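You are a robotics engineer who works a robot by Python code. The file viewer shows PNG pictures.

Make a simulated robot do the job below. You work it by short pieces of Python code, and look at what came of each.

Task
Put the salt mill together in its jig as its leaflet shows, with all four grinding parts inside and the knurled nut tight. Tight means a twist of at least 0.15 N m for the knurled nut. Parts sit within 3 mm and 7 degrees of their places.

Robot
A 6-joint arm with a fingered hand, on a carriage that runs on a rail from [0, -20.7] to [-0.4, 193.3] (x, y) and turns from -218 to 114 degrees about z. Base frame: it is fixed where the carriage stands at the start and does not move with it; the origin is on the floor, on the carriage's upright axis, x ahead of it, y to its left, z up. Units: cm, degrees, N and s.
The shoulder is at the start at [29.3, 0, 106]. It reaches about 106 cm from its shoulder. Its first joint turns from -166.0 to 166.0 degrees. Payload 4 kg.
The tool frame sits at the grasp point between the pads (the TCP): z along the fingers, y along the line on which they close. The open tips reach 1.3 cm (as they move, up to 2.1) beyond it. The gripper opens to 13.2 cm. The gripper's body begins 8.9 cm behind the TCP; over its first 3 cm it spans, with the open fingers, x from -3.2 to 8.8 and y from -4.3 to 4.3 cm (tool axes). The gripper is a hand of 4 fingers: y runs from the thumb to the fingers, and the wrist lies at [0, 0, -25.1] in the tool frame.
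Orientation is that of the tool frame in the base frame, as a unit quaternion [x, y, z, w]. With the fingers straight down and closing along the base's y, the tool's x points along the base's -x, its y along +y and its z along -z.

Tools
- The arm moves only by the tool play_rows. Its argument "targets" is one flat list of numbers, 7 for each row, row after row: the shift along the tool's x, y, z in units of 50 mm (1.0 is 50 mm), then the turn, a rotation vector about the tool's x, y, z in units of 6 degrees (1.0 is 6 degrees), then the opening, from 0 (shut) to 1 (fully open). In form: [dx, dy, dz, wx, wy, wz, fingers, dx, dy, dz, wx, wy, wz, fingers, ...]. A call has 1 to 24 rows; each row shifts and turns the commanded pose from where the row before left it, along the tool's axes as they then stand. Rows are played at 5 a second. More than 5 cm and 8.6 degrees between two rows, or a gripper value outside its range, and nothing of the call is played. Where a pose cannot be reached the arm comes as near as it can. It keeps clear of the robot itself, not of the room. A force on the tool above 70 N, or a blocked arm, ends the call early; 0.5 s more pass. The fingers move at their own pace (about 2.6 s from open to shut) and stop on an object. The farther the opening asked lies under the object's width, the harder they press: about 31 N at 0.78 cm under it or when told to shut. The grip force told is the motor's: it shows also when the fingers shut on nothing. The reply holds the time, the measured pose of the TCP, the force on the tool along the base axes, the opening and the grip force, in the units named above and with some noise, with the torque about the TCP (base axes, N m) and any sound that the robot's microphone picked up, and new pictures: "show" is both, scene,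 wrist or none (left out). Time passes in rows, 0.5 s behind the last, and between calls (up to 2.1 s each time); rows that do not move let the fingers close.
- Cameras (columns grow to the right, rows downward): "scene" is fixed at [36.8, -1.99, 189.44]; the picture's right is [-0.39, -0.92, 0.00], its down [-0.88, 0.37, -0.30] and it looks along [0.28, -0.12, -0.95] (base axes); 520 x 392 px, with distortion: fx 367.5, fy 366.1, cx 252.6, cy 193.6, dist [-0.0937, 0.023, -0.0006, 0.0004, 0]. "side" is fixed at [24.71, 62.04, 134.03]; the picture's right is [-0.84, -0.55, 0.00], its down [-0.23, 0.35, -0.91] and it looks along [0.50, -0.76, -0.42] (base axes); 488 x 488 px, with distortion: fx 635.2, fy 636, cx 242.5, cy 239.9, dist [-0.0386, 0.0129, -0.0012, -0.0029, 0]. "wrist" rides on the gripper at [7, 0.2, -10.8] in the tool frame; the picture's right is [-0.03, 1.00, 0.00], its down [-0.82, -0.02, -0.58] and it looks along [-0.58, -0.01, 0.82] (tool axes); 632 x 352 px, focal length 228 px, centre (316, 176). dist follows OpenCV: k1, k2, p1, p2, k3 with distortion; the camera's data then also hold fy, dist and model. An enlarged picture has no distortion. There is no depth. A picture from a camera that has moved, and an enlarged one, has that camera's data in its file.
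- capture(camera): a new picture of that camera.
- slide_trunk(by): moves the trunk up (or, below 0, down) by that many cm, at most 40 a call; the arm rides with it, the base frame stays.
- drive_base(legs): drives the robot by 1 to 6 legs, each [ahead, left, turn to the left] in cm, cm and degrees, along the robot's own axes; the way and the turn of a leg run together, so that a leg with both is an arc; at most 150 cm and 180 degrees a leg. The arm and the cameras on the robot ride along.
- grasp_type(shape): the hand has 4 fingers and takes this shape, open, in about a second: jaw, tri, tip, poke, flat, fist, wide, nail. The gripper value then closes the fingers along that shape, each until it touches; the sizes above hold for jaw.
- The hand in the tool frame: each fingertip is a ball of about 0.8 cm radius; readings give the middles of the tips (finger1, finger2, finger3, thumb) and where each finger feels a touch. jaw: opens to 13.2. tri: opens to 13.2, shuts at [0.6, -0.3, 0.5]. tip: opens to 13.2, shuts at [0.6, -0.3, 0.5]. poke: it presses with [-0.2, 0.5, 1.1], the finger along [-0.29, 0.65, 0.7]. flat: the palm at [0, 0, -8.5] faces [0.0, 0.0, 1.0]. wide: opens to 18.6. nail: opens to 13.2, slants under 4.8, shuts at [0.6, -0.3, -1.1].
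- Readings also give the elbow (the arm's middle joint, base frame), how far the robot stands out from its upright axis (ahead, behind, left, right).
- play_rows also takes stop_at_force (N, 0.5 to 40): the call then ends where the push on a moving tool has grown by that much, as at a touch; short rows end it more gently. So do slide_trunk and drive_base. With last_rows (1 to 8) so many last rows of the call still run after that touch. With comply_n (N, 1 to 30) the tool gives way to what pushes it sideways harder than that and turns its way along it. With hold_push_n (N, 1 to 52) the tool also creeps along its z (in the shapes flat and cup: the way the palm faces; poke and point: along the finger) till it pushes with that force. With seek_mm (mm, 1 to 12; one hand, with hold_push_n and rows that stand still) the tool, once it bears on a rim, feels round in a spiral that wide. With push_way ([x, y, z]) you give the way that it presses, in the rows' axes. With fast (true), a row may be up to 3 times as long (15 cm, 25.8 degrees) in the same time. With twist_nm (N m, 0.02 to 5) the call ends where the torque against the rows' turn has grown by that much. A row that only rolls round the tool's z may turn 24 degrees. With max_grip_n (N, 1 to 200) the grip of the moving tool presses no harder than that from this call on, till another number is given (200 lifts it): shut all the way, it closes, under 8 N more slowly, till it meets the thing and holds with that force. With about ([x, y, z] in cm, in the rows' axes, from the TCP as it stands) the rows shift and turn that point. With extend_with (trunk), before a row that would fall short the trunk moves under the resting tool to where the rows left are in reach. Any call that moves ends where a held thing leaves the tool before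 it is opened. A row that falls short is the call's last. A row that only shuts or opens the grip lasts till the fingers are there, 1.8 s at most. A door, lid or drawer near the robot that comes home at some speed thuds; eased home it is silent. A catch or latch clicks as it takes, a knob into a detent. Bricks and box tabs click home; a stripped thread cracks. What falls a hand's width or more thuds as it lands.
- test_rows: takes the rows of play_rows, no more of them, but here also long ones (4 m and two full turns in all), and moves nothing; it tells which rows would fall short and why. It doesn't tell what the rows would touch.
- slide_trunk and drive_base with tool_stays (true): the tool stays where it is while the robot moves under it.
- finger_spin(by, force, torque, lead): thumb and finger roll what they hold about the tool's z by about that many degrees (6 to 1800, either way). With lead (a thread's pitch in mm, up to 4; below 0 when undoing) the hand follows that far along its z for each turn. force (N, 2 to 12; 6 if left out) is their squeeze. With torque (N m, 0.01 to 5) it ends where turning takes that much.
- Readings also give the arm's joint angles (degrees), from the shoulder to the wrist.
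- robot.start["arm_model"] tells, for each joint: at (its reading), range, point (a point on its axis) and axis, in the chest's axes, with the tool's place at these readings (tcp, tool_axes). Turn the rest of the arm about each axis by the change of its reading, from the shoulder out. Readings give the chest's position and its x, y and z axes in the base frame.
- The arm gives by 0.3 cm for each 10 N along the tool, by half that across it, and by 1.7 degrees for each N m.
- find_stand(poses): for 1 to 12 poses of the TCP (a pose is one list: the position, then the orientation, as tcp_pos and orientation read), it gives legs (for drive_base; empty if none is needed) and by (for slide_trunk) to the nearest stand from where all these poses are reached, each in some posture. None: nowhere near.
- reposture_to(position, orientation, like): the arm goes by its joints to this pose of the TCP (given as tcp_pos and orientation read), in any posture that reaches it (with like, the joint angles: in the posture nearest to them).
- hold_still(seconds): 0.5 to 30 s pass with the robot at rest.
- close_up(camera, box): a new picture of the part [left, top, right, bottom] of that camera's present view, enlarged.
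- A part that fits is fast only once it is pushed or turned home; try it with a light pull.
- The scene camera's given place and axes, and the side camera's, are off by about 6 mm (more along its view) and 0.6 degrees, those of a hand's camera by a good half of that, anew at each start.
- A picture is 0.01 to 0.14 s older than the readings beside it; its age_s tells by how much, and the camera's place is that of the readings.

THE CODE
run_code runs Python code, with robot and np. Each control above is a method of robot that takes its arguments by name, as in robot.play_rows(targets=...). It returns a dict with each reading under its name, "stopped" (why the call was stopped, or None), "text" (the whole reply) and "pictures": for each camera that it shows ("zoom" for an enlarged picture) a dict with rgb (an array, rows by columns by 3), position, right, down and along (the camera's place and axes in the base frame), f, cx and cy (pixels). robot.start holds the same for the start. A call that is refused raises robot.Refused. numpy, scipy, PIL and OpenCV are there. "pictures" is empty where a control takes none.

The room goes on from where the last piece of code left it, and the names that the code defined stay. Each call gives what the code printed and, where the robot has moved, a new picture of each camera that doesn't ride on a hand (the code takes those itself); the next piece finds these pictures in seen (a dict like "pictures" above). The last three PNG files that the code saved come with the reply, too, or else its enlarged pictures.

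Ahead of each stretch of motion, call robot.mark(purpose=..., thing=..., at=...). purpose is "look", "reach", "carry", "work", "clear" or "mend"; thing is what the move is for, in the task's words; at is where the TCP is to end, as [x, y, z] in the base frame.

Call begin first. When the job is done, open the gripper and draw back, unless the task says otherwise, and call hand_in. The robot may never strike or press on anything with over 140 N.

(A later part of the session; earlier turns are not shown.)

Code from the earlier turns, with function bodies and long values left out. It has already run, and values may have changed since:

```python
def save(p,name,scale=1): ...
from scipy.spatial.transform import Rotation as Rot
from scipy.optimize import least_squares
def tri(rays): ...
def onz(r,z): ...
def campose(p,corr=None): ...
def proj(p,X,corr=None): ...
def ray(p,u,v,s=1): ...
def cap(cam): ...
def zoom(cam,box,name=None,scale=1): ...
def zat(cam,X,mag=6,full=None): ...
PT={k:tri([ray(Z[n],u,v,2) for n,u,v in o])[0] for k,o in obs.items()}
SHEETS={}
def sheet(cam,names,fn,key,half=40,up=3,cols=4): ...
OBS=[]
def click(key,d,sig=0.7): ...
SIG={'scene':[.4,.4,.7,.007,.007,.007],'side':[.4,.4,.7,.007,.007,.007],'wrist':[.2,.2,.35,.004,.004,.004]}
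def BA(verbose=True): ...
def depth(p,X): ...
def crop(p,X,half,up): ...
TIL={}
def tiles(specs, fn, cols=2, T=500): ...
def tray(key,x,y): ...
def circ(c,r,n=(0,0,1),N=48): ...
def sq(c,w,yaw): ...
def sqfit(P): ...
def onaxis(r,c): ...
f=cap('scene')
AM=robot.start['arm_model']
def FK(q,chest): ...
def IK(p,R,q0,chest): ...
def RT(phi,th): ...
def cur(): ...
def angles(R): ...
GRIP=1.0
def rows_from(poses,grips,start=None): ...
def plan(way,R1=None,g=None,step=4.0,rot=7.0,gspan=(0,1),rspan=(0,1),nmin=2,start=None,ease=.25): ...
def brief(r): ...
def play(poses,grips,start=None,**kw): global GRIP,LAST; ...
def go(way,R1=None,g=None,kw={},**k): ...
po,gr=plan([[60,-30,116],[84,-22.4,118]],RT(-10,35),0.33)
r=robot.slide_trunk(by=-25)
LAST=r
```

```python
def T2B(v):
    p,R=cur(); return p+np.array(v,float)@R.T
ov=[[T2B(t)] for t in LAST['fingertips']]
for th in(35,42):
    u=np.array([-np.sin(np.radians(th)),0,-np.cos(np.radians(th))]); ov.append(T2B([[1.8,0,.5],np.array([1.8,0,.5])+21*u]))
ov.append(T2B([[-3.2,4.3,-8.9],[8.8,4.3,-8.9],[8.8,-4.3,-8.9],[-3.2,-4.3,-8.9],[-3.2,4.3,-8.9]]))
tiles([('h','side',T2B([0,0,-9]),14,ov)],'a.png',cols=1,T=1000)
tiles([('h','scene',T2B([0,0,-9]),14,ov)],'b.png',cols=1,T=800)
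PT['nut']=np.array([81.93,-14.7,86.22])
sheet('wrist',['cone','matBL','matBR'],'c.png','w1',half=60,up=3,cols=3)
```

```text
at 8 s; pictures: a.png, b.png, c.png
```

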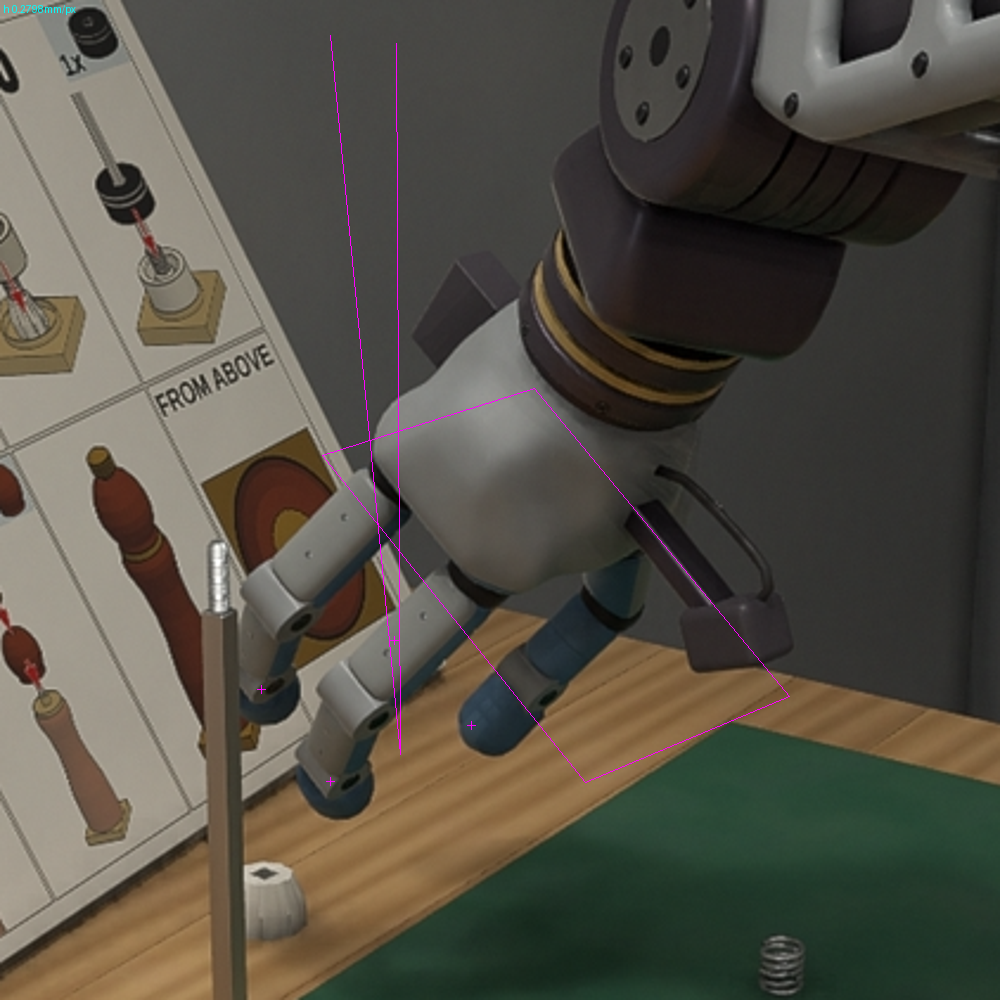

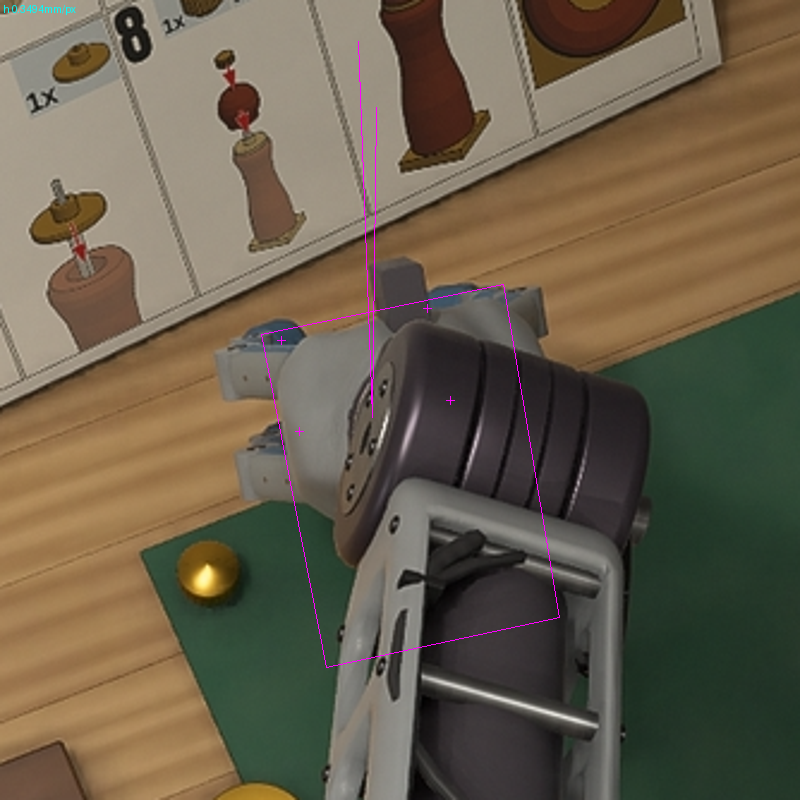

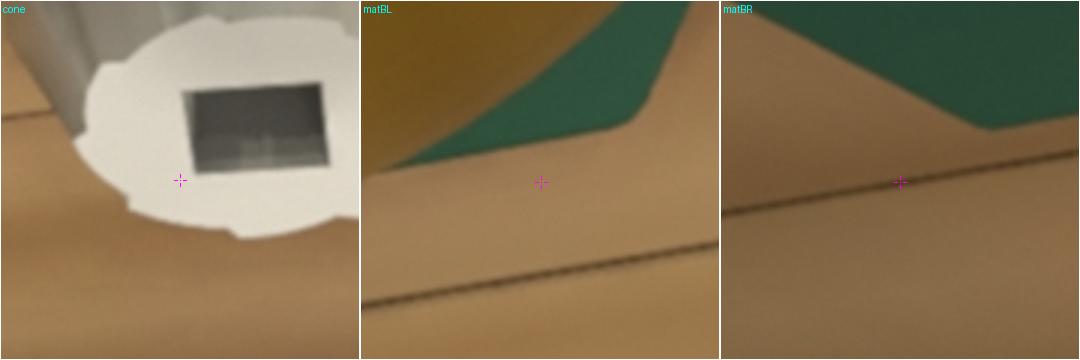

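```python
click('w1',{'cone':(256.5,128)}); click('w1',{'matBL':(634,123),'matBR':(986,131)},sig=1.5)
BA()
zc=PT['cone'][2]
p,u0,v0,ox,oy,up=SHEETS['w1','cone']; TIL['x']=SHEETS['w1','cone']
print('cone',sqfit([onz(tray('x',*q),zc) for q in[(182,91),(321,83),(330,165),(194,173)]]))
r=robot.hold_still if False else None
ov=[[T2B(t)] for t in LAST['fingertips']]
def ball(p,c,r):
    o,R=campose(p); return circ(c,r,n=np.array(c)-o)
fw=cap('wrist'); fs=cap('side')
tips=[T2B(t) for t in LAST['fingertips']]
tiles([('a','wrist',tips[0],1.6,[ball(fw,tips[0],.8),[tips[0]]]),('b','wrist',tips[3],1.6,[ball(fw,tips[3],.8),[tips[3]]]),
('c','side',tips[0],2.2,[ball(fs,tips[0],.8),[tips[0]]]),('d','side',tips[3],2.2,[ball(fs,tips[3],.8),[tips[3]]])],'a.png')
```

```text
cost 7.470947927092959 124 78
scene [ 0.017 -0.076 -0.495] [ 0.219 -0.32  -0.131]
side [ 0.037 -0.01  -0.531] [ 0.073 -0.293 -0.272]
wrist [-0.007  0.019  0.674] [ 0.328  0.04  -0.092]
body [83.083 11.55  97.831] [0.202 0.203 0.195]
cone [ 89.165 -22.971  85.419] [0.183 0.186 0.217]
holder [ 56.554 -37.728  85.58 ] [0.164 0.182 0.221]
jigBL [77.812  7.554 84.934] [0.197 0.204 0.218]
jigBR [77.863 -6.41  84.93 ] [0.187 0.192 0.219]
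jigFL [66.945  7.458 84.928] [0.187 0.203 0.218]
jigFR [66.979 -6.427 84.927] [0.177 0.19  0.218]
knob [62.604 18.744 88.822] [0.194 0.218 0.211]
matBL [ 84.68  -12.267  83.983] [0.185 0.188 0.218]
matBR [ 85.179 -45.296  83.987] [0.173 0.197 0.219]
matFL [ 56.69  -12.725  83.985] [0.173 0.184 0.219]
matFR [ 57.148 -45.701  83.985] [0.161 0.186 0.219]
plate [ 71.302 -11.815  85.495] [0.176 0.185 0.217]
screwL [72.429  6.15  85.207] [0.19  0.201 0.218]
screwR [72.445 -5.062 85.205] [0.181 0.191 0.218]
shafttop [ 72.433   0.524 106.659] [0.177 0.188 0.176]
[]
cone (array([ 89.161, -22.951,  85.419]), np.float64(0.6636226434792836), np.float64(-6.450883134580557))
at 8 s; pictures: a.png
```

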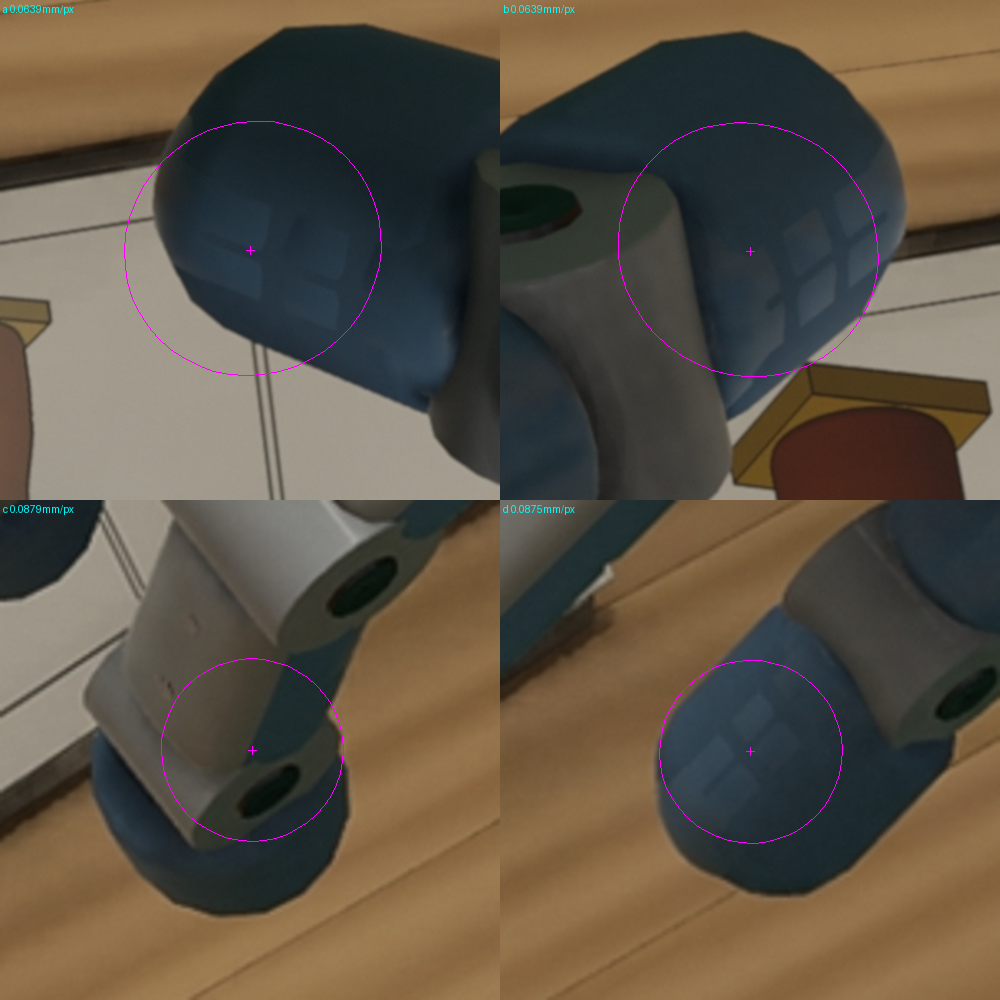

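```python
PINCH=np.array([1.8,0,.5])
def tcp_for(X,R,off=PINCH): return np.array(X,float)-R@off
Rc=RT(-10,42)
tg=tcp_for([89.16,-22.96,85.7],Rc)
robot.mark(purpose='reach',thing='grinding cone',at=list(tg))
r=go([tg+[-.8,.15,4],tg],Rc,step=2.0,rspan=(0,.7))
fw=cap('wrist'); fs=cap('side'); tips=[T2B(t) for t in LAST['fingertips']]
save(fw,'a.png',2)
c=PT['cone']
ov=lambda f:[ball(f,tips[0],.8),ball(f,tips[3],.8),sq(c,.66,-6.4),circ(c-[0,0,1.7],1.25)]
tiles([('a','wrist',c-[0,0,.5],4.2,ov(fw)),('b','side',c-[0,0,0],4.2,ov(fs))],'b.png',T=700)
```

```text
t 9.6 tcp [ 90.08 -22.93  87.21] phi,th,roll [-9.91 41.88  0.11] F [0.7, 0.2, 0.2] T [-0.02, -0.02, 0.01] w 4.29 gf 0.1 q [25.4, 11.9, 0.0, 109.3, 30.3, 20.5, -130.2] STOP None
  tips [[1.77, 2.87, 0.53], [-1.76, 2.89, 0.45], [-1.8, -2.81, 0.56], [1.78, -3.06, 0.5]]
  | joints allow a turn about the tool's z of: [300.0, -40.0]
at 10 s; pictures: scene, side, a.png, b.png
```

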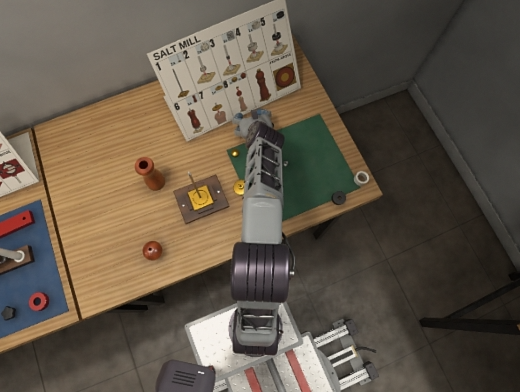

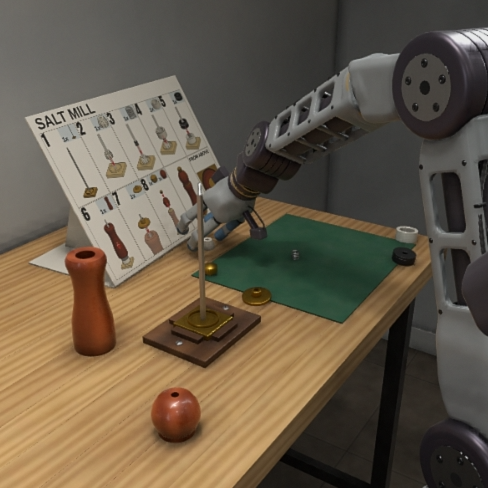

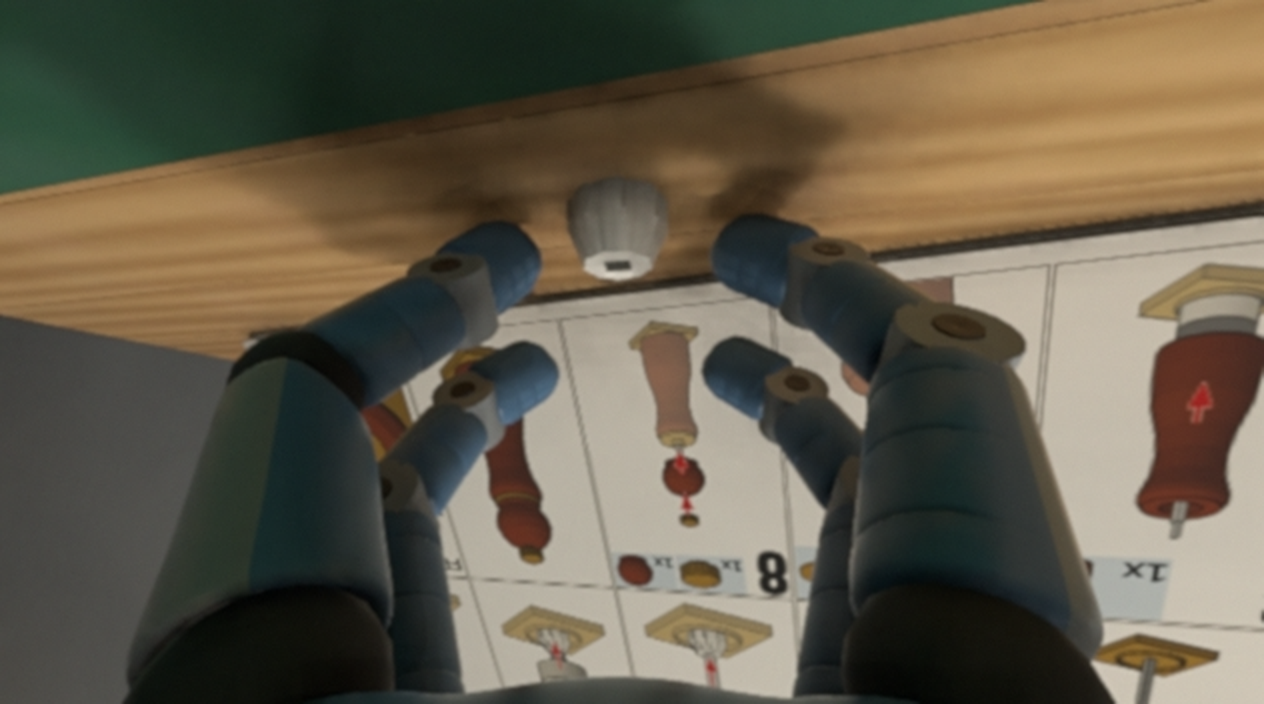

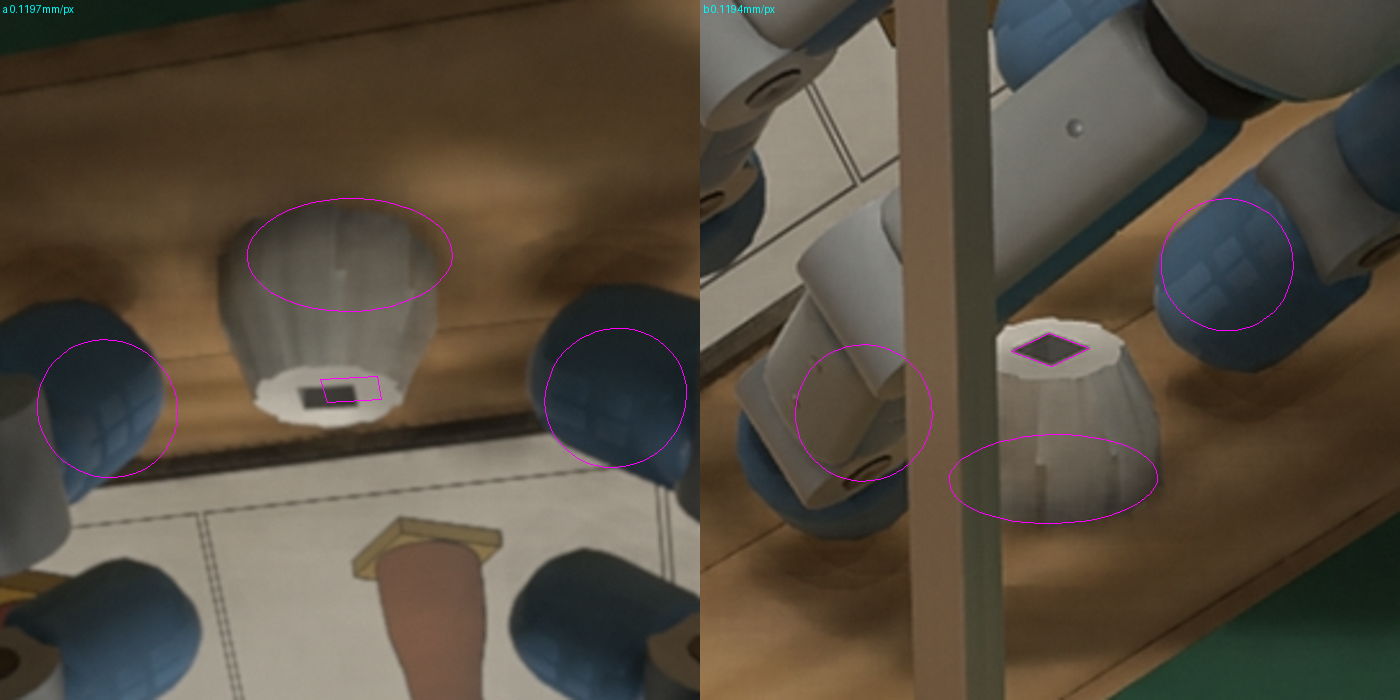

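```python
S=robot.start; Rs=Rot.from_quat(S['orientation']).as_matrix(); w=S['pictures']['wrist']
CAM_R=Rs.T@np.array([w['right'],w['down'],w['along']]).T; CAM_T=Rs.T@(w['position']-np.array(S['tcp_pos']))
def toolpose(p):
    R=np.array([p['right'],p['down'],p['along']]).T@CAM_R.T; U,_,Vt=np.linalg.svd(R);R=U@Vt
    return np.array(p['position'])-R@CAM_T,R
print(CAM_T)
for n,p in[('w1',SHEETS['w1','cone'][0]),('fw',fw),('a',TIL['a'][0]),('new',cap('wrist')),('new',cap('wrist'))]:
    a,R=toolpose(p); print(n,a,angles(R),p['age_s'])
r=robot.capture(camera='wrist'); print(r.keys(),r['text'])
fw=cap('wrist')
tiles([('a','wrist',c-[0,0,.5],4.2,ov(fw)),('b','side',c-[0,0,0],4.2,ov(fs))],'b.png',T=700)
```

```text
[  7.08    0.116 -10.81 ]
w1 [ 83.899 -22.058  93.04 ] [-9.87 34.93  0.15] 0.04
fw [ 90.144 -23.06   87.134] [-10.23  41.95   0.04] 0.032
a [ 90.144 -23.06   87.134] [-10.23  41.95   0.04] 0.032
new [ 90.144 -23.06   87.134] [-10.23  41.95   0.04] 0.032
new [ 90.144 -23.06   87.134] [-10.23  41.95   0.04] 0.032
dict_keys(['stopped', 'text', 'taken', 'pictures']) taken
at 10 s; pictures: b.png
```

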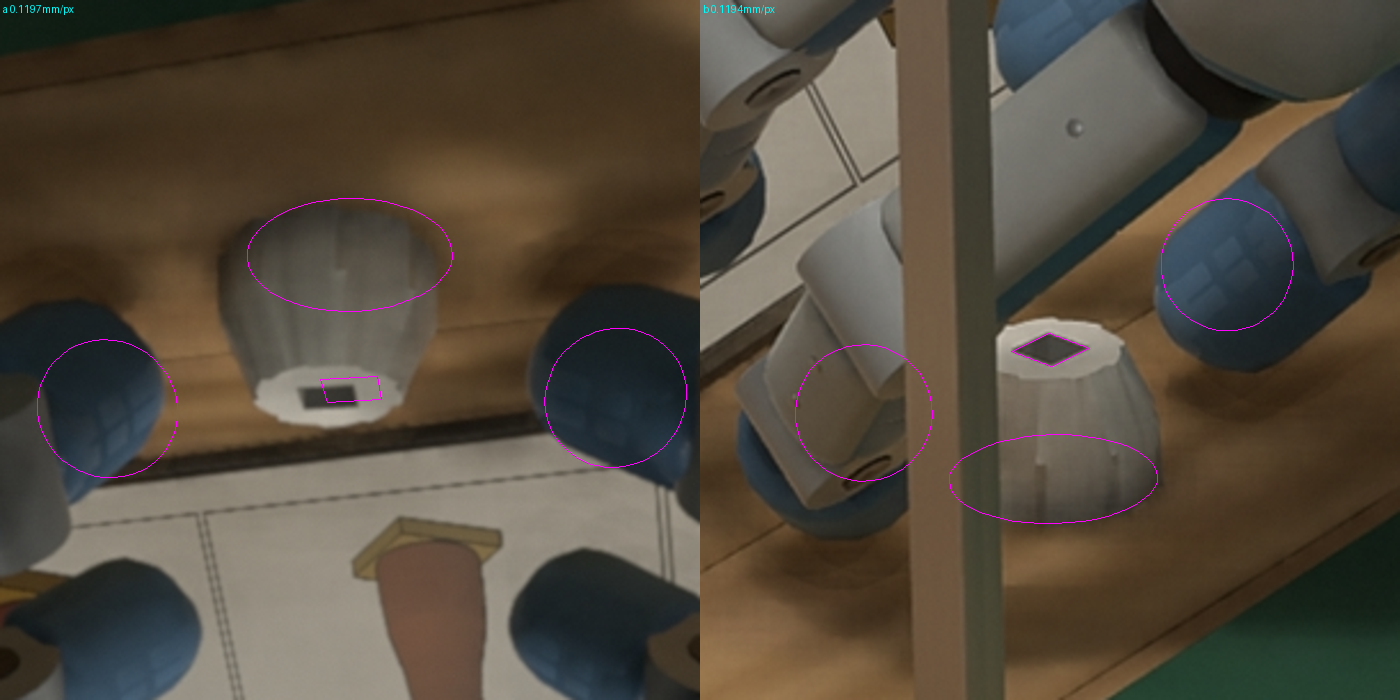

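```python
CAM_T=np.array([7.02,.18,-10.8])
EST=[np.array([90.12,-23.0,87.22]),RT(-10,41.95)]
def cur(): return EST[0].copy(),EST[1].copy()
def setpose(p,pose):
    a,R=pose; M=R@CAM_R
    p.setdefault('raw',{k:np.array(p[k]) for k in('position','right','down','along')})
    p['position']=a+R@CAM_T; p['right'],p['down'],p['along']=M.T; p['tool']=(a.copy(),R.copy()); return p
def cap(cam):
    p=robot.capture(camera=cam)['pictures'][cam]; p['cam']=cam
    return setpose(p,cur()) if cam=='wrist' else p
def zoom(cam,box,name=None,scale=1):
    p=robot.close_up(camera=cam,box=[float(b) for b in box])['pictures']['zoom']; p['cam']=cam
    if name: save(p,name,scale)
    return setpose(p,cur()) if cam=='wrist' else p
for o in OBS:
    if o[0]=='w0': setpose(o[2],(np.array([35.89,-33.2,111.58]),RT(0.05,0)))
    if o[0]=='w1': setpose(o[2],(np.array([83.97,-22.18,93.08]),RT(-9.9,35)))
setpose(TIL['a'][0],cur()); SHEETS['w2','cone']=TIL['a']; click('w2',{'cone':(329.5,397.5)})
SIG['wrist']=[.22,.22,.4,.0045,.0045,.0045]
BA()
def fk(r): return FK(r['joint angles'],np.array(r['chest position']))
print('FK',fk(LAST)[0],angles(fk(LAST)[1]),LAST['chest position'],LAST['trunk travel left (down, up)'])
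print('cone in tool',cur()[1].T@(PT['cone']-cur()[0]), 'pinch',T2B(PINCH))
LOG=[]
def update(r,pose,q0=None,K=.2):
    global LAST
    pr=np.array(r['tcp_pos']);Rr=Rot.from_quat(r['orientation']).as_matrix()
    w=robot.capture(camera='wrist')['pictures']['wrist']; pw,Rw=toolpose(w)
    pm=(pr*2+pw)/3; Rm=Rr@Rot.from_rotvec(Rot.from_matrix(Rr.T@Rw).as_rotvec()/3).as_matrix()
    if pose is None or np.linalg.norm(pm-pose[0])>.45:
        # cut short or pushed aside: go by the joints' change and the readings
        ch=np.array([29.4,-.04,0]); a0,R0=FK(LAST['joint angles'],ch); a1,R1=FK(r['joint angles'],ch)
        dz=LAST['trunk travel left (down, up)'][1]-r['trunk travel left (down, up)'][1]
        pose=(EST[0]+a1-a0+[0,0,dz],R1@R0.T@EST[1]);K=.5; print('  (by joints)',pose[0])
    print('  reading-pred',pr-pose[0],'picture-pred',pw-pose[0],'rot',np.degrees(Rot.from_matrix(Rm@pose[1].T).as_rotvec()).round(2))
    LOG.append((pose,pr,Rr,pw,Rw,r['joint angles']))
    EST[0]=pose[0]+K*(pm-pose[0]); EST[1]=pose[1]@Rot.from_rotvec(K*Rot.from_matrix(pose[1].T@Rm).as_rotvec()).as_matrix(); LAST=r
    print('  EST',EST[0],angles(EST[1]),'pinch',T2B(PINCH))
def play(poses,grips,K=.2,**kw):
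    global GRIP
    for i in range(0,len(poses),24):
        ps,gs=poses[i:i+24],grips[i:i+24]
        r=robot.play_rows(targets=rows_from(ps,gs),**kw); GRIP=gs[-1]; brief(r)
        update(r,None if(r['stopped'] or 'hold_push_n' in kw or 'comply_n' in kw) else ps[-1],K=K)
        if r['stopped']: break
    return r
def go(way,R1=None,g=None,kw={},K=.2,**k):
    return play(*plan(way,R1,g,**k),K=K,**kw)
def line(d,n,g=None,**kw):
    p,R=cur(); return play([(p+np.array(d,float)*(i+1)/n,R) for i in range(n)],[GRIP if g is None else g]*n,**kw)
```

```text
cost 7.820573592940143 132 84
scene [ 0.05  -0.061 -0.602] [ 0.246 -0.28  -0.01 ]
side [-0.025 -0.183 -0.485] [ 0.091 -0.189 -0.209]
wrist [-0.016  0.038  0.474] [ 0.338 -0.136  0.094]
body [83.053 11.402 98.028] [0.193 0.211 0.186]
cone [ 89.055 -23.099  85.633] [0.172 0.195 0.205]
holder [ 56.446 -37.772  85.791] [0.164 0.192 0.213]
jigBL [77.784  7.418 85.139] [0.191 0.212 0.209]
jigBR [77.806 -6.532 85.135] [0.181 0.201 0.21 ]
jigFL [66.924  7.348 85.133] [0.183 0.212 0.209]
jigFR [66.929 -6.526 85.133] [0.173 0.199 0.209]
knob [62.61  18.634 89.019] [0.19  0.225 0.203]
matBL [ 84.623 -12.416  84.191] [0.178 0.196 0.209]
matBR [ 85.027 -45.401  84.198] [0.165 0.206 0.211]
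matFL [ 56.631 -12.789  84.195] [0.172 0.194 0.21 ]
matFR [ 57.024 -45.745  84.194] [0.161 0.197 0.211]
plate [ 71.232 -11.914  85.704] [0.171 0.195 0.208]
screwL [72.401  6.029 85.413] [0.184 0.209 0.209]
screwR [72.393 -5.173 85.411] [0.175 0.2   0.209]
shafttop [ 72.384   0.412 106.847] [0.171 0.197 0.168]
[]
FK [ 90.162 -23.059  87.185] [-10.08  41.94   0.01] [31.26, -0.01, 81.28] [-12.5, 50.3]
cone in tool [ 1.828 -0.282  0.49 ] pinch [ 89.131 -22.826  85.645]
at 10 s; pictures: none, as the robot has not moved
```

```python
p,R=cur(); d=R@np.array([0,-.21,0])+[-.02,0,0]
po=[(p+d*.6+[0,0,-.15],Rc),(p+d+[0,0,-.3],Rc)]+[(p+d+[0,0,-.3-.08*i],Rc) for i in range(1,13)]
robot.mark(purpose='reach',thing='grinding cone',at=list(p+d+[0,0,-.9]))
r=play(po,[GRIP]*len(po),stop_at_force=2.0)
print(fk(r)[0],r['chest position'])
fw=cap('wrist'); fs=cap('side'); tips=[T2B(t) for t in LAST['fingertips']];c=PT['cone']
tiles([('a','wrist',c-[0,0,.5],4.2,ov(fw)),('b','side',c-[0,0,0],4.2,ov(fs))],'b.png',T=700)
```

```text
t 11.8 tcp [ 90.31 -23.36  86.62] phi,th,roll [-10.02  41.88   0.15] F [0.2, -0.5, 1.4] T [0.0, 0.04, 0.0] w 4.33 gf 0.1 q [25.7, 12.4, 0.0, 109.6, 31.9, 20.0, -131.9] STOP stopped in row 9: the force on the tool changed by as much as was asked; the commanded pose now lies on the row's line, as far along as the tool got
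  tips [[1.78, 2.95, 0.51], [-1.76, 2.89, 0.45], [-1.8, -2.81, 0.56], [1.78, -3.06, 0.5]]
  | touch: [[2.26, 2.88, 1.43], -, -, -]
  | joints allow a turn about the tool's z of: [300.0, -40.0]
  | stopped in row 9: the force on the tool changed by as much as was asked; the commanded pose now lies on the row's line, as far along as the tool got
  (by joints) [ 90.122 -23.255  86.923]
  reading-pred [ 0.188 -0.105 -0.303] picture-pred [ 0.076 -0.048 -0.289] rot [-0.02  0.05  0.02]
  EST [ 90.198 -23.298  86.774] [-10.09  41.9    0.13] pinch [ 89.208 -23.118  85.2  ]
[ 90.165 -23.314  86.588] [31.26, -0.01, 81.28]
at 12 s; pictures: scene, side, b.png
```

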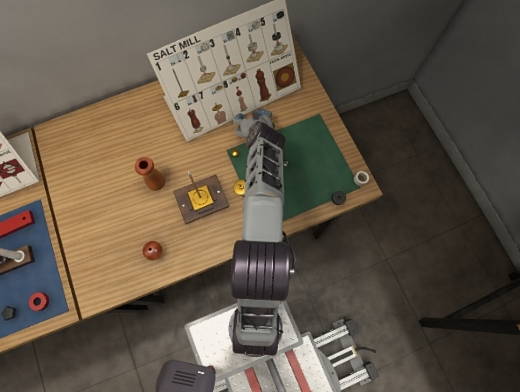

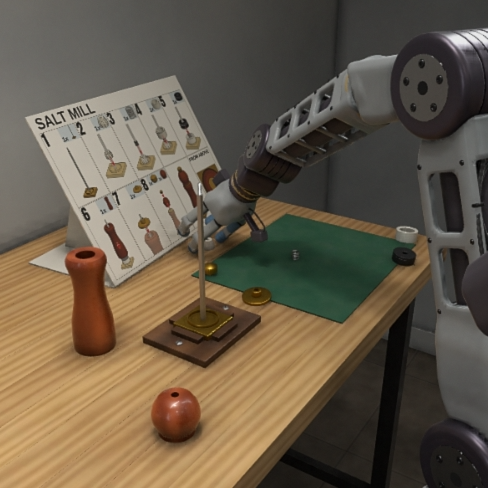

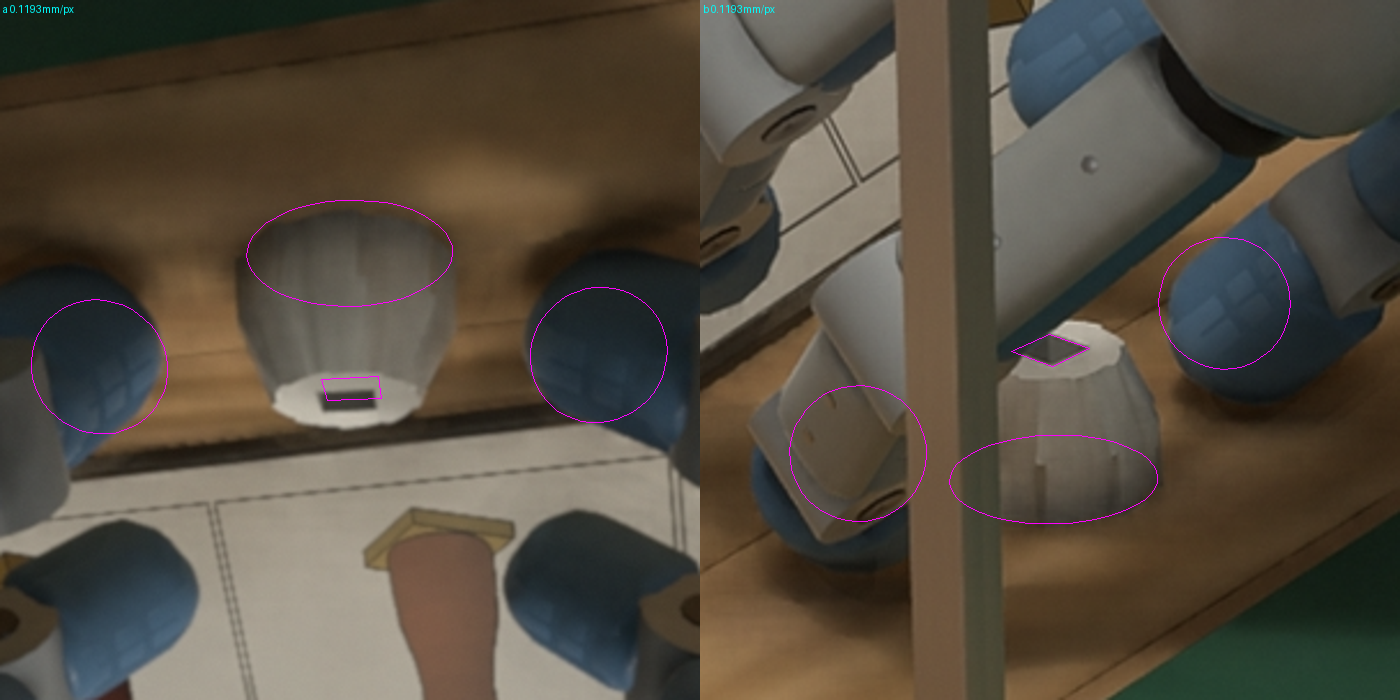

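```python
EST[0]=np.array([90.17,-23.31,86.61]); EST[1]=RT(-10.05,41.9)
def update(r,pose,K=.2):
    global LAST
    pr=np.array(r['tcp_pos']);Rr=Rot.from_quat(r['orientation']).as_matrix()
    w=robot.capture(camera='wrist')['pictures']['wrist']; pw,Rw=toolpose(w)
    pf,Rf=fk(r)
    pm=(pr+.5*pw+2.5*(pf+FKOFF))/4
    Rm=Rf@Rot.from_rotvec((Rot.from_matrix(Rf.T@Rr).as_rotvec()+.5*Rot.from_matrix(Rf.T@Rw).as_rotvec())/4).as_matrix()
    if pose is None or np.linalg.norm(pm-pose[0])>.25:
        if pose is not None: print('  off command by',pm-pose[0])
        pose=(pm,Rm)
    print('  vs pred: read',pr-pose[0],'pic',pw-pose[0],'fk',pf-pose[0],'rot',np.degrees(Rot.from_matrix(Rm@pose[1].T).as_rotvec()).round(2))
    LOG.append((pose,pr,Rr,pw,Rw,r['joint angles'],pf,Rf))
    EST[0]=pose[0]+K*(pm-pose[0]); EST[1]=pose[1]@Rot.from_rotvec(K*Rot.from_matrix(pose[1].T@Rm).as_rotvec()).as_matrix(); LAST=r
    print('  EST',EST[0],angles(EST[1]),'pinch',T2B(PINCH))
FKOFF=np.zeros(3)
p,R=cur(); p1=p+[0,0,.08]
robot.mark(purpose='reach',thing='grinding cone',at=list(p1))
r=play([(p1,R)]*3,[0.0]*3,max_grip_n=7)
fw=cap('wrist'); fs=cap('side'); tips=[T2B(t) for t in LAST['fingertips']];c=PT['cone']
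save(fw,'a.png',2)
tiles([('a','wrist',c-[0,0,.5],4.2,ov(fw)),('b','side',c-[0,0,0],4.2,ov(fs))],'b.png',T=700)
```

```text
t 13.1 tcp [ 90.2  -23.3   86.65] phi,th,roll [-10.06  41.89   0.04] F [0.2, 0.5, -0.1] T [0.0, -0.01, 0.01] w 1.96 gf 0.0 q [25.7, 12.3, 0.0, 109.5, 31.6, 20.1, -131.7] STOP None
  tips [[1.77, 2.16, 0.47], [-1.92, 1.37, 0.53], [-1.76, -1.36, 0.53], [1.8, -1.77, 0.47]]
  | mean force: [-0.11, -0.15, 0.21]
  | joints allow a turn about the tool's z of: [300.0, -40.0]
  vs pred: read [ 0.03  0.01 -0.04] pic [-0.023 -0.048  0.069] fk [-0.005 -0.022  0.054] rot [ 0.05 -0.04 -0.08]
  EST [ 90.17  -23.314  86.696] [-10.07  41.91   0.01] pinch [ 89.18  -23.137  85.122]
at 13 s; pictures: scene, side, a.png, b.png
```

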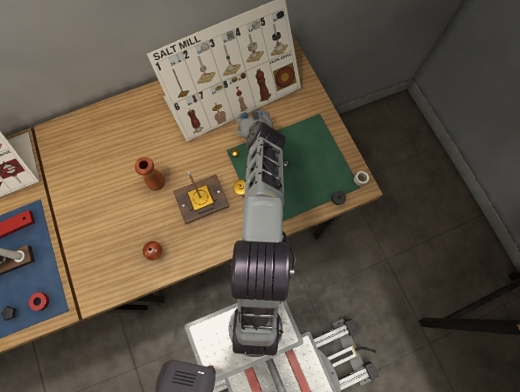

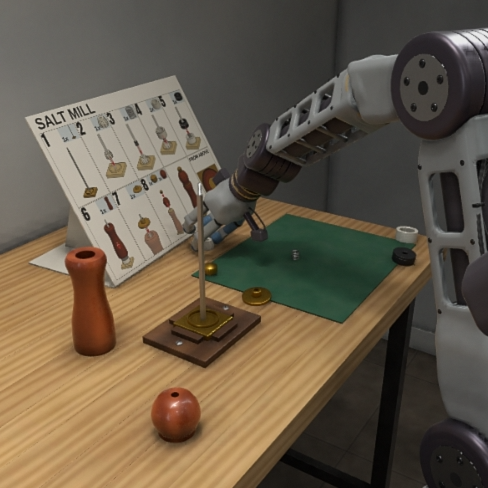

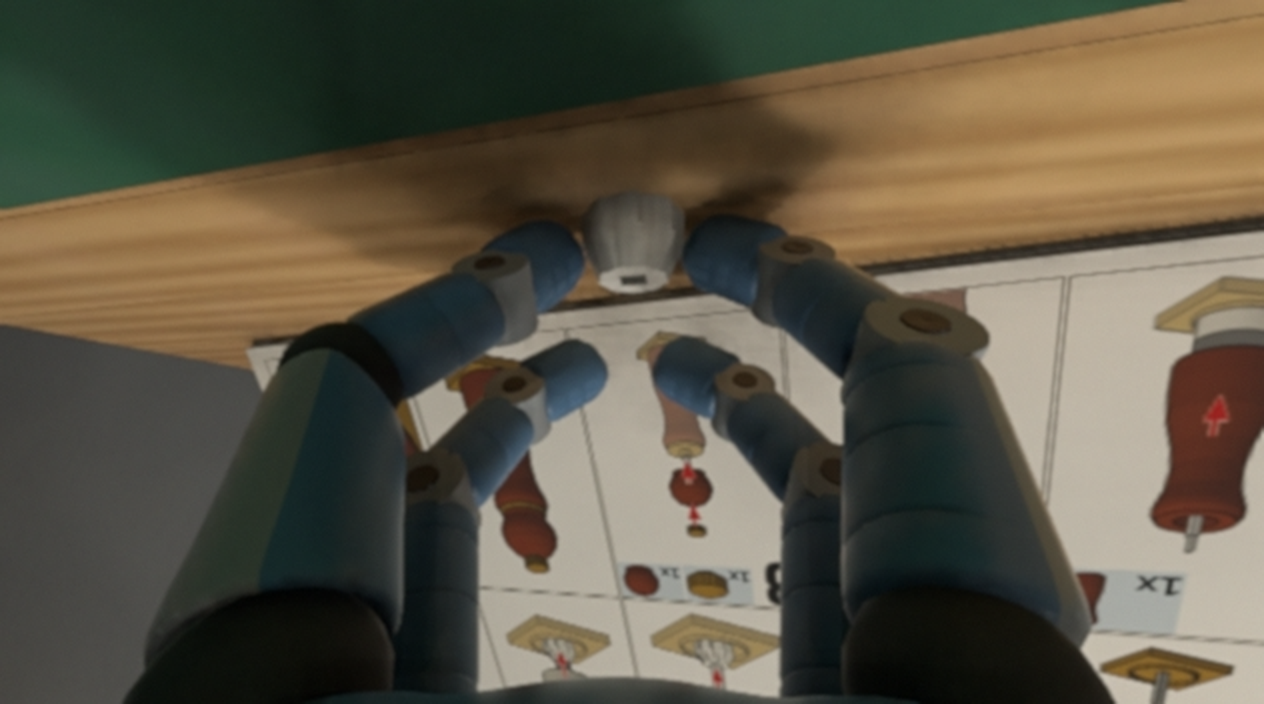

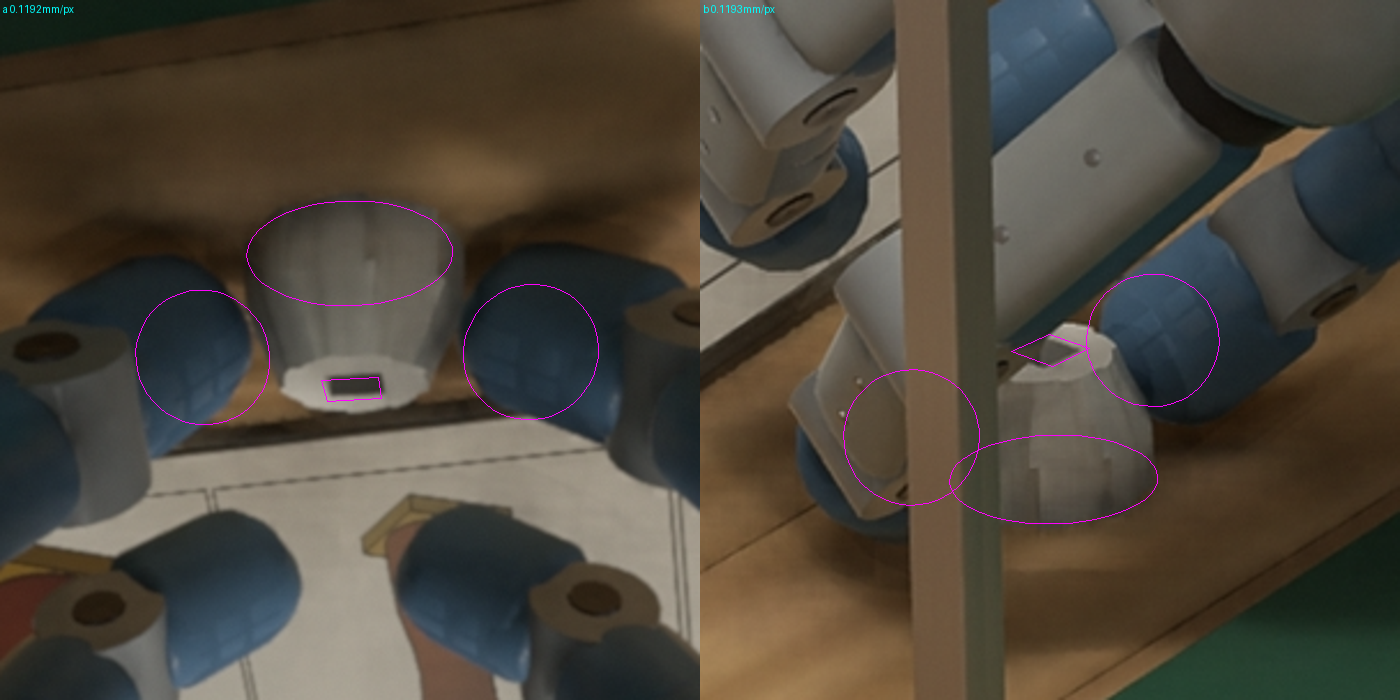

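```python
p,R=cur()
r=play([(p,R)]*3,[0.0]*3)
fw=cap('wrist'); fs=cap('side'); tips=[T2B(t) for t in LAST['fingertips']];c=PT['cone']
tiles([('a','wrist',c-[0,0,.7],2.2),('b','side',c-[0,0,.7],2.2)],'b.png',T=700)
```

```text
t 14.2 tcp [ 90.2  -23.3   86.64] phi,th,roll [-10.06  41.89   0.04] F [0.0, 1.0, -0.8] T [0.01, -0.03, -0.05] w 1.45 gf 6.4 q [25.7, 12.3, 0.0, 109.5, 31.6, 20.1, -131.7] STOP None
  tips [[1.84, 2.06, 0.42], [-1.82, 0.54, 0.53], [-1.76, -0.6, 0.5], [1.77, -1.72, 0.48]]
  | mean force: [0.04, -0.06, 0.24]
  | touch: [[2.1, 1.33, 0.56], -, -, [1.98, -1.21, 0.69]]
  | joints allow a turn about the tool's z of: [300.0, -40.0]
  vs pred: read [ 0.03   0.014 -0.056] pic [-0.023 -0.045  0.042] fk [-0.005 -0.019  0.047] rot [ 0.04 -0.03 -0.06]
  EST [ 90.171 -23.316  86.701] [-10.08  41.91   0.02] pinch [ 89.181 -23.14   85.126]
at 14 s; pictures: scene, side, b.png
```

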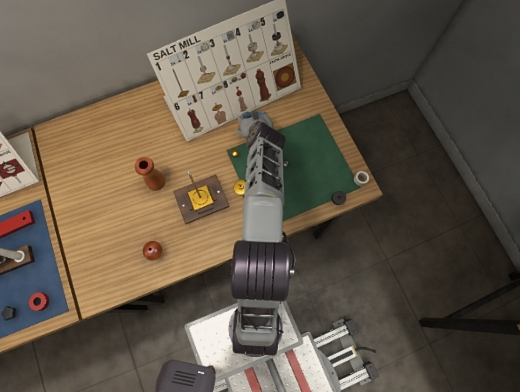

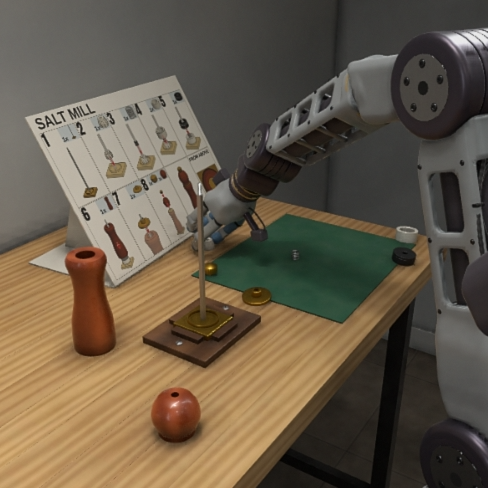

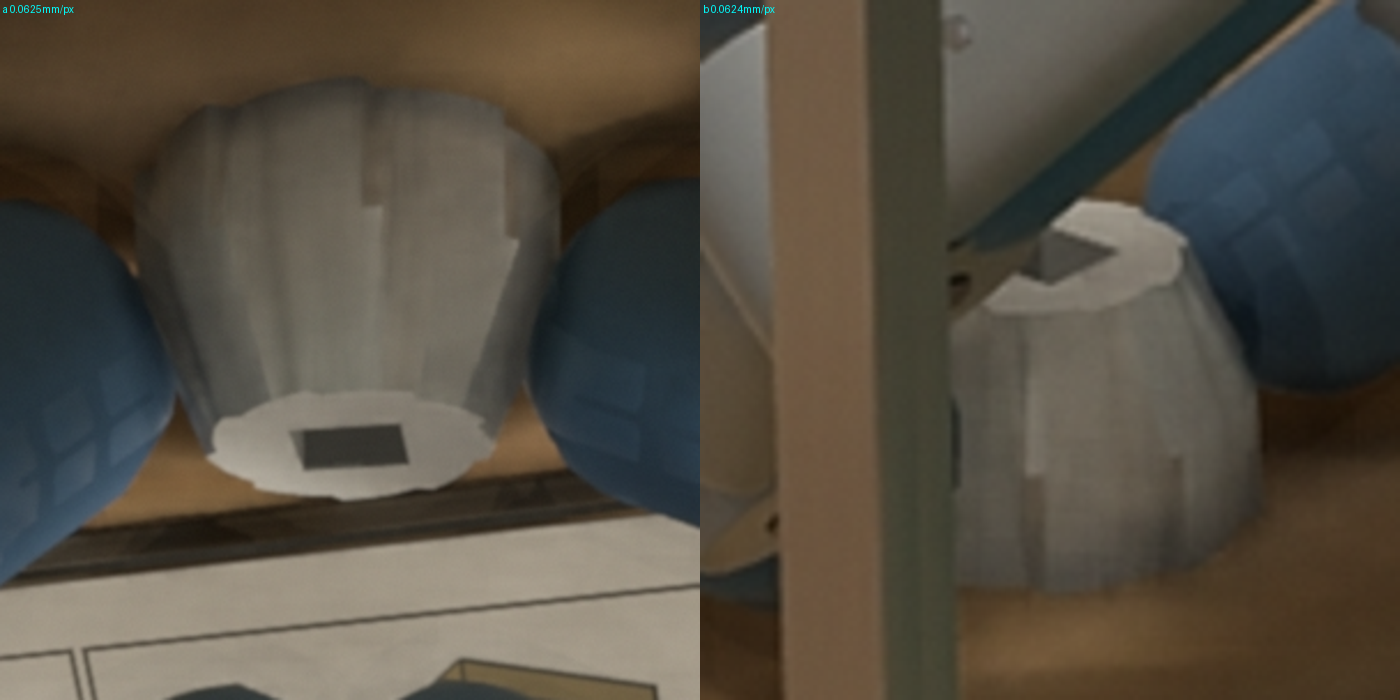

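```python
cs=sqfit([onz(tray('a',*q),PT['cone'][2]) for q in[(290,431),(401,424),(410,464),(303,470)]]); print(cs)
p,R=cur(); top_t=R.T@(np.array([89.1,cs[0][1],85.68])-p); print(top_t)
phi=angles(R)[0]-(cs[2]-0.1); Rp=RT(phi,41.9); st=PT['shafttop']
tg=tcp_for(st+[0,0,1.7+.7],Rp,top_t); print(phi,tg)
po,gr=plan([p+[0,0,14],p+[-3,3,30],tg+[0,0,7],tg],Rp,step=3.6,rspan=(.15,.85))
print(np.array([a+b@PINCH for a,b in po]).round(1).tolist())
print(robot.test_rows(targets=rows_from(po,gr))['text'])
```

```text
(array([ 88.934, -23.08 ,  85.633]), np.float64(0.6541889798147871), np.float64(-4.928957974862375))
[1.497 0.045 0.028]
-5.051042025137625 [ 73.472   0.271 110.268]
[[89.2, -23.1, 85.9], [89.1, -23.1, 87.5], [89.0, -23.0, 89.9], [88.7, -22.6, 93.2], [88.2, -22.0, 96.6], [87.4, -21.0, 99.9], [86.4, -19.6, 103.0], [85.1, -17.8, 105.7], [83.5, -15.7, 108.1], [81.8, -13.3, 110.0], [80.0, -10.6, 111.4], [78.0, -7.8, 112.2], [76.0, -4.9, 112.5], [74.2, -2.2, 111.9], [73.0, -0.5, 110.8], [72.5, 0.3, 109.5], [72.5, 0.4, 108.7]]
every row is in reach
fingertips at the last pose, as now bent (base frame): [[72.5, 2.4, 108.7], [75.1, 0.7, 111.0], [75.0, -0.5, 111.0], [72.2, -1.3, 108.6]]
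at 14 s; pictures: scene, side
```

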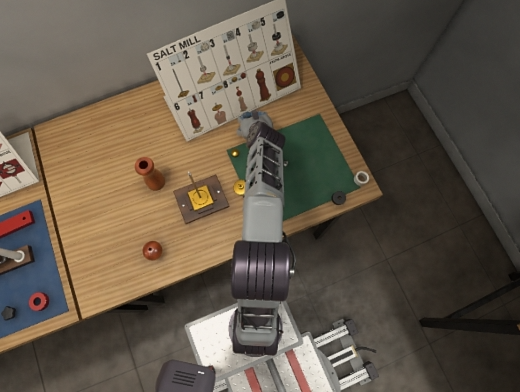

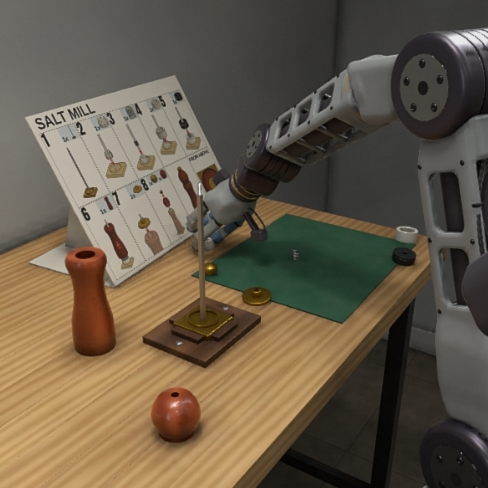

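```python
robot.mark(purpose='carry',thing='grinding cone',at=list(tg))
r=play(po,gr)
def conemodel(top,Rm=np.eye(3)):
    top=np.array(top); n=Rm[:,2]
    return [top+(sq([0,0,0],.66,0.1))@Rm.T,circ(top,.83,n),circ(top-1.7*n,1.25,n)]
def shaftmodel():
    st=PT['shafttop']; return [circ(st,.15),sq(st-[0,0,1.66],.6,.1)]
top=T2B(top_t)
tiles([('a','wrist',st+[0,0,.6],2.8,conemodel(top)+shaftmodel()),('b','side',st+[0,0,.6],2.8,conemodel(top)+shaftmodel())],'b.png',T=800)
```

```text
t 18.1 tcp [ 73.4    0.34 110.19] phi,th,roll [-4.9  42.24  0.05] F [0.4, 1.0, -0.9] T [-0.02, -0.01, 0.02] w 1.29 gf 7.4 q [-4.0, -21.6, 0.0, 107.5, -7.4, 52.5, -78.8] STOP None
  tips [[1.8, 1.86, 0.46], [-1.82, 0.54, 0.53], [-1.76, -0.6, 0.5], [1.77, -1.72, 0.48]]
  | touch: [[1.93, 1.43, 0.59], -, -, [2.02, -1.13, 0.72]]
  | joints allow a turn about the tool's z of: [250.0, -90.0]
  vs pred: read [-0.072  0.069 -0.078] pic [-0.095  0.035 -0.108] fk [-0.131  0.092 -0.051] rot [ 0.08 -0.28  0.15]
  EST [ 73.449   0.286 110.255] [-5.02 41.95  0.02] pinch [ 72.449   0.375 108.679]
at 18 s; pictures: scene, side, b.png
```

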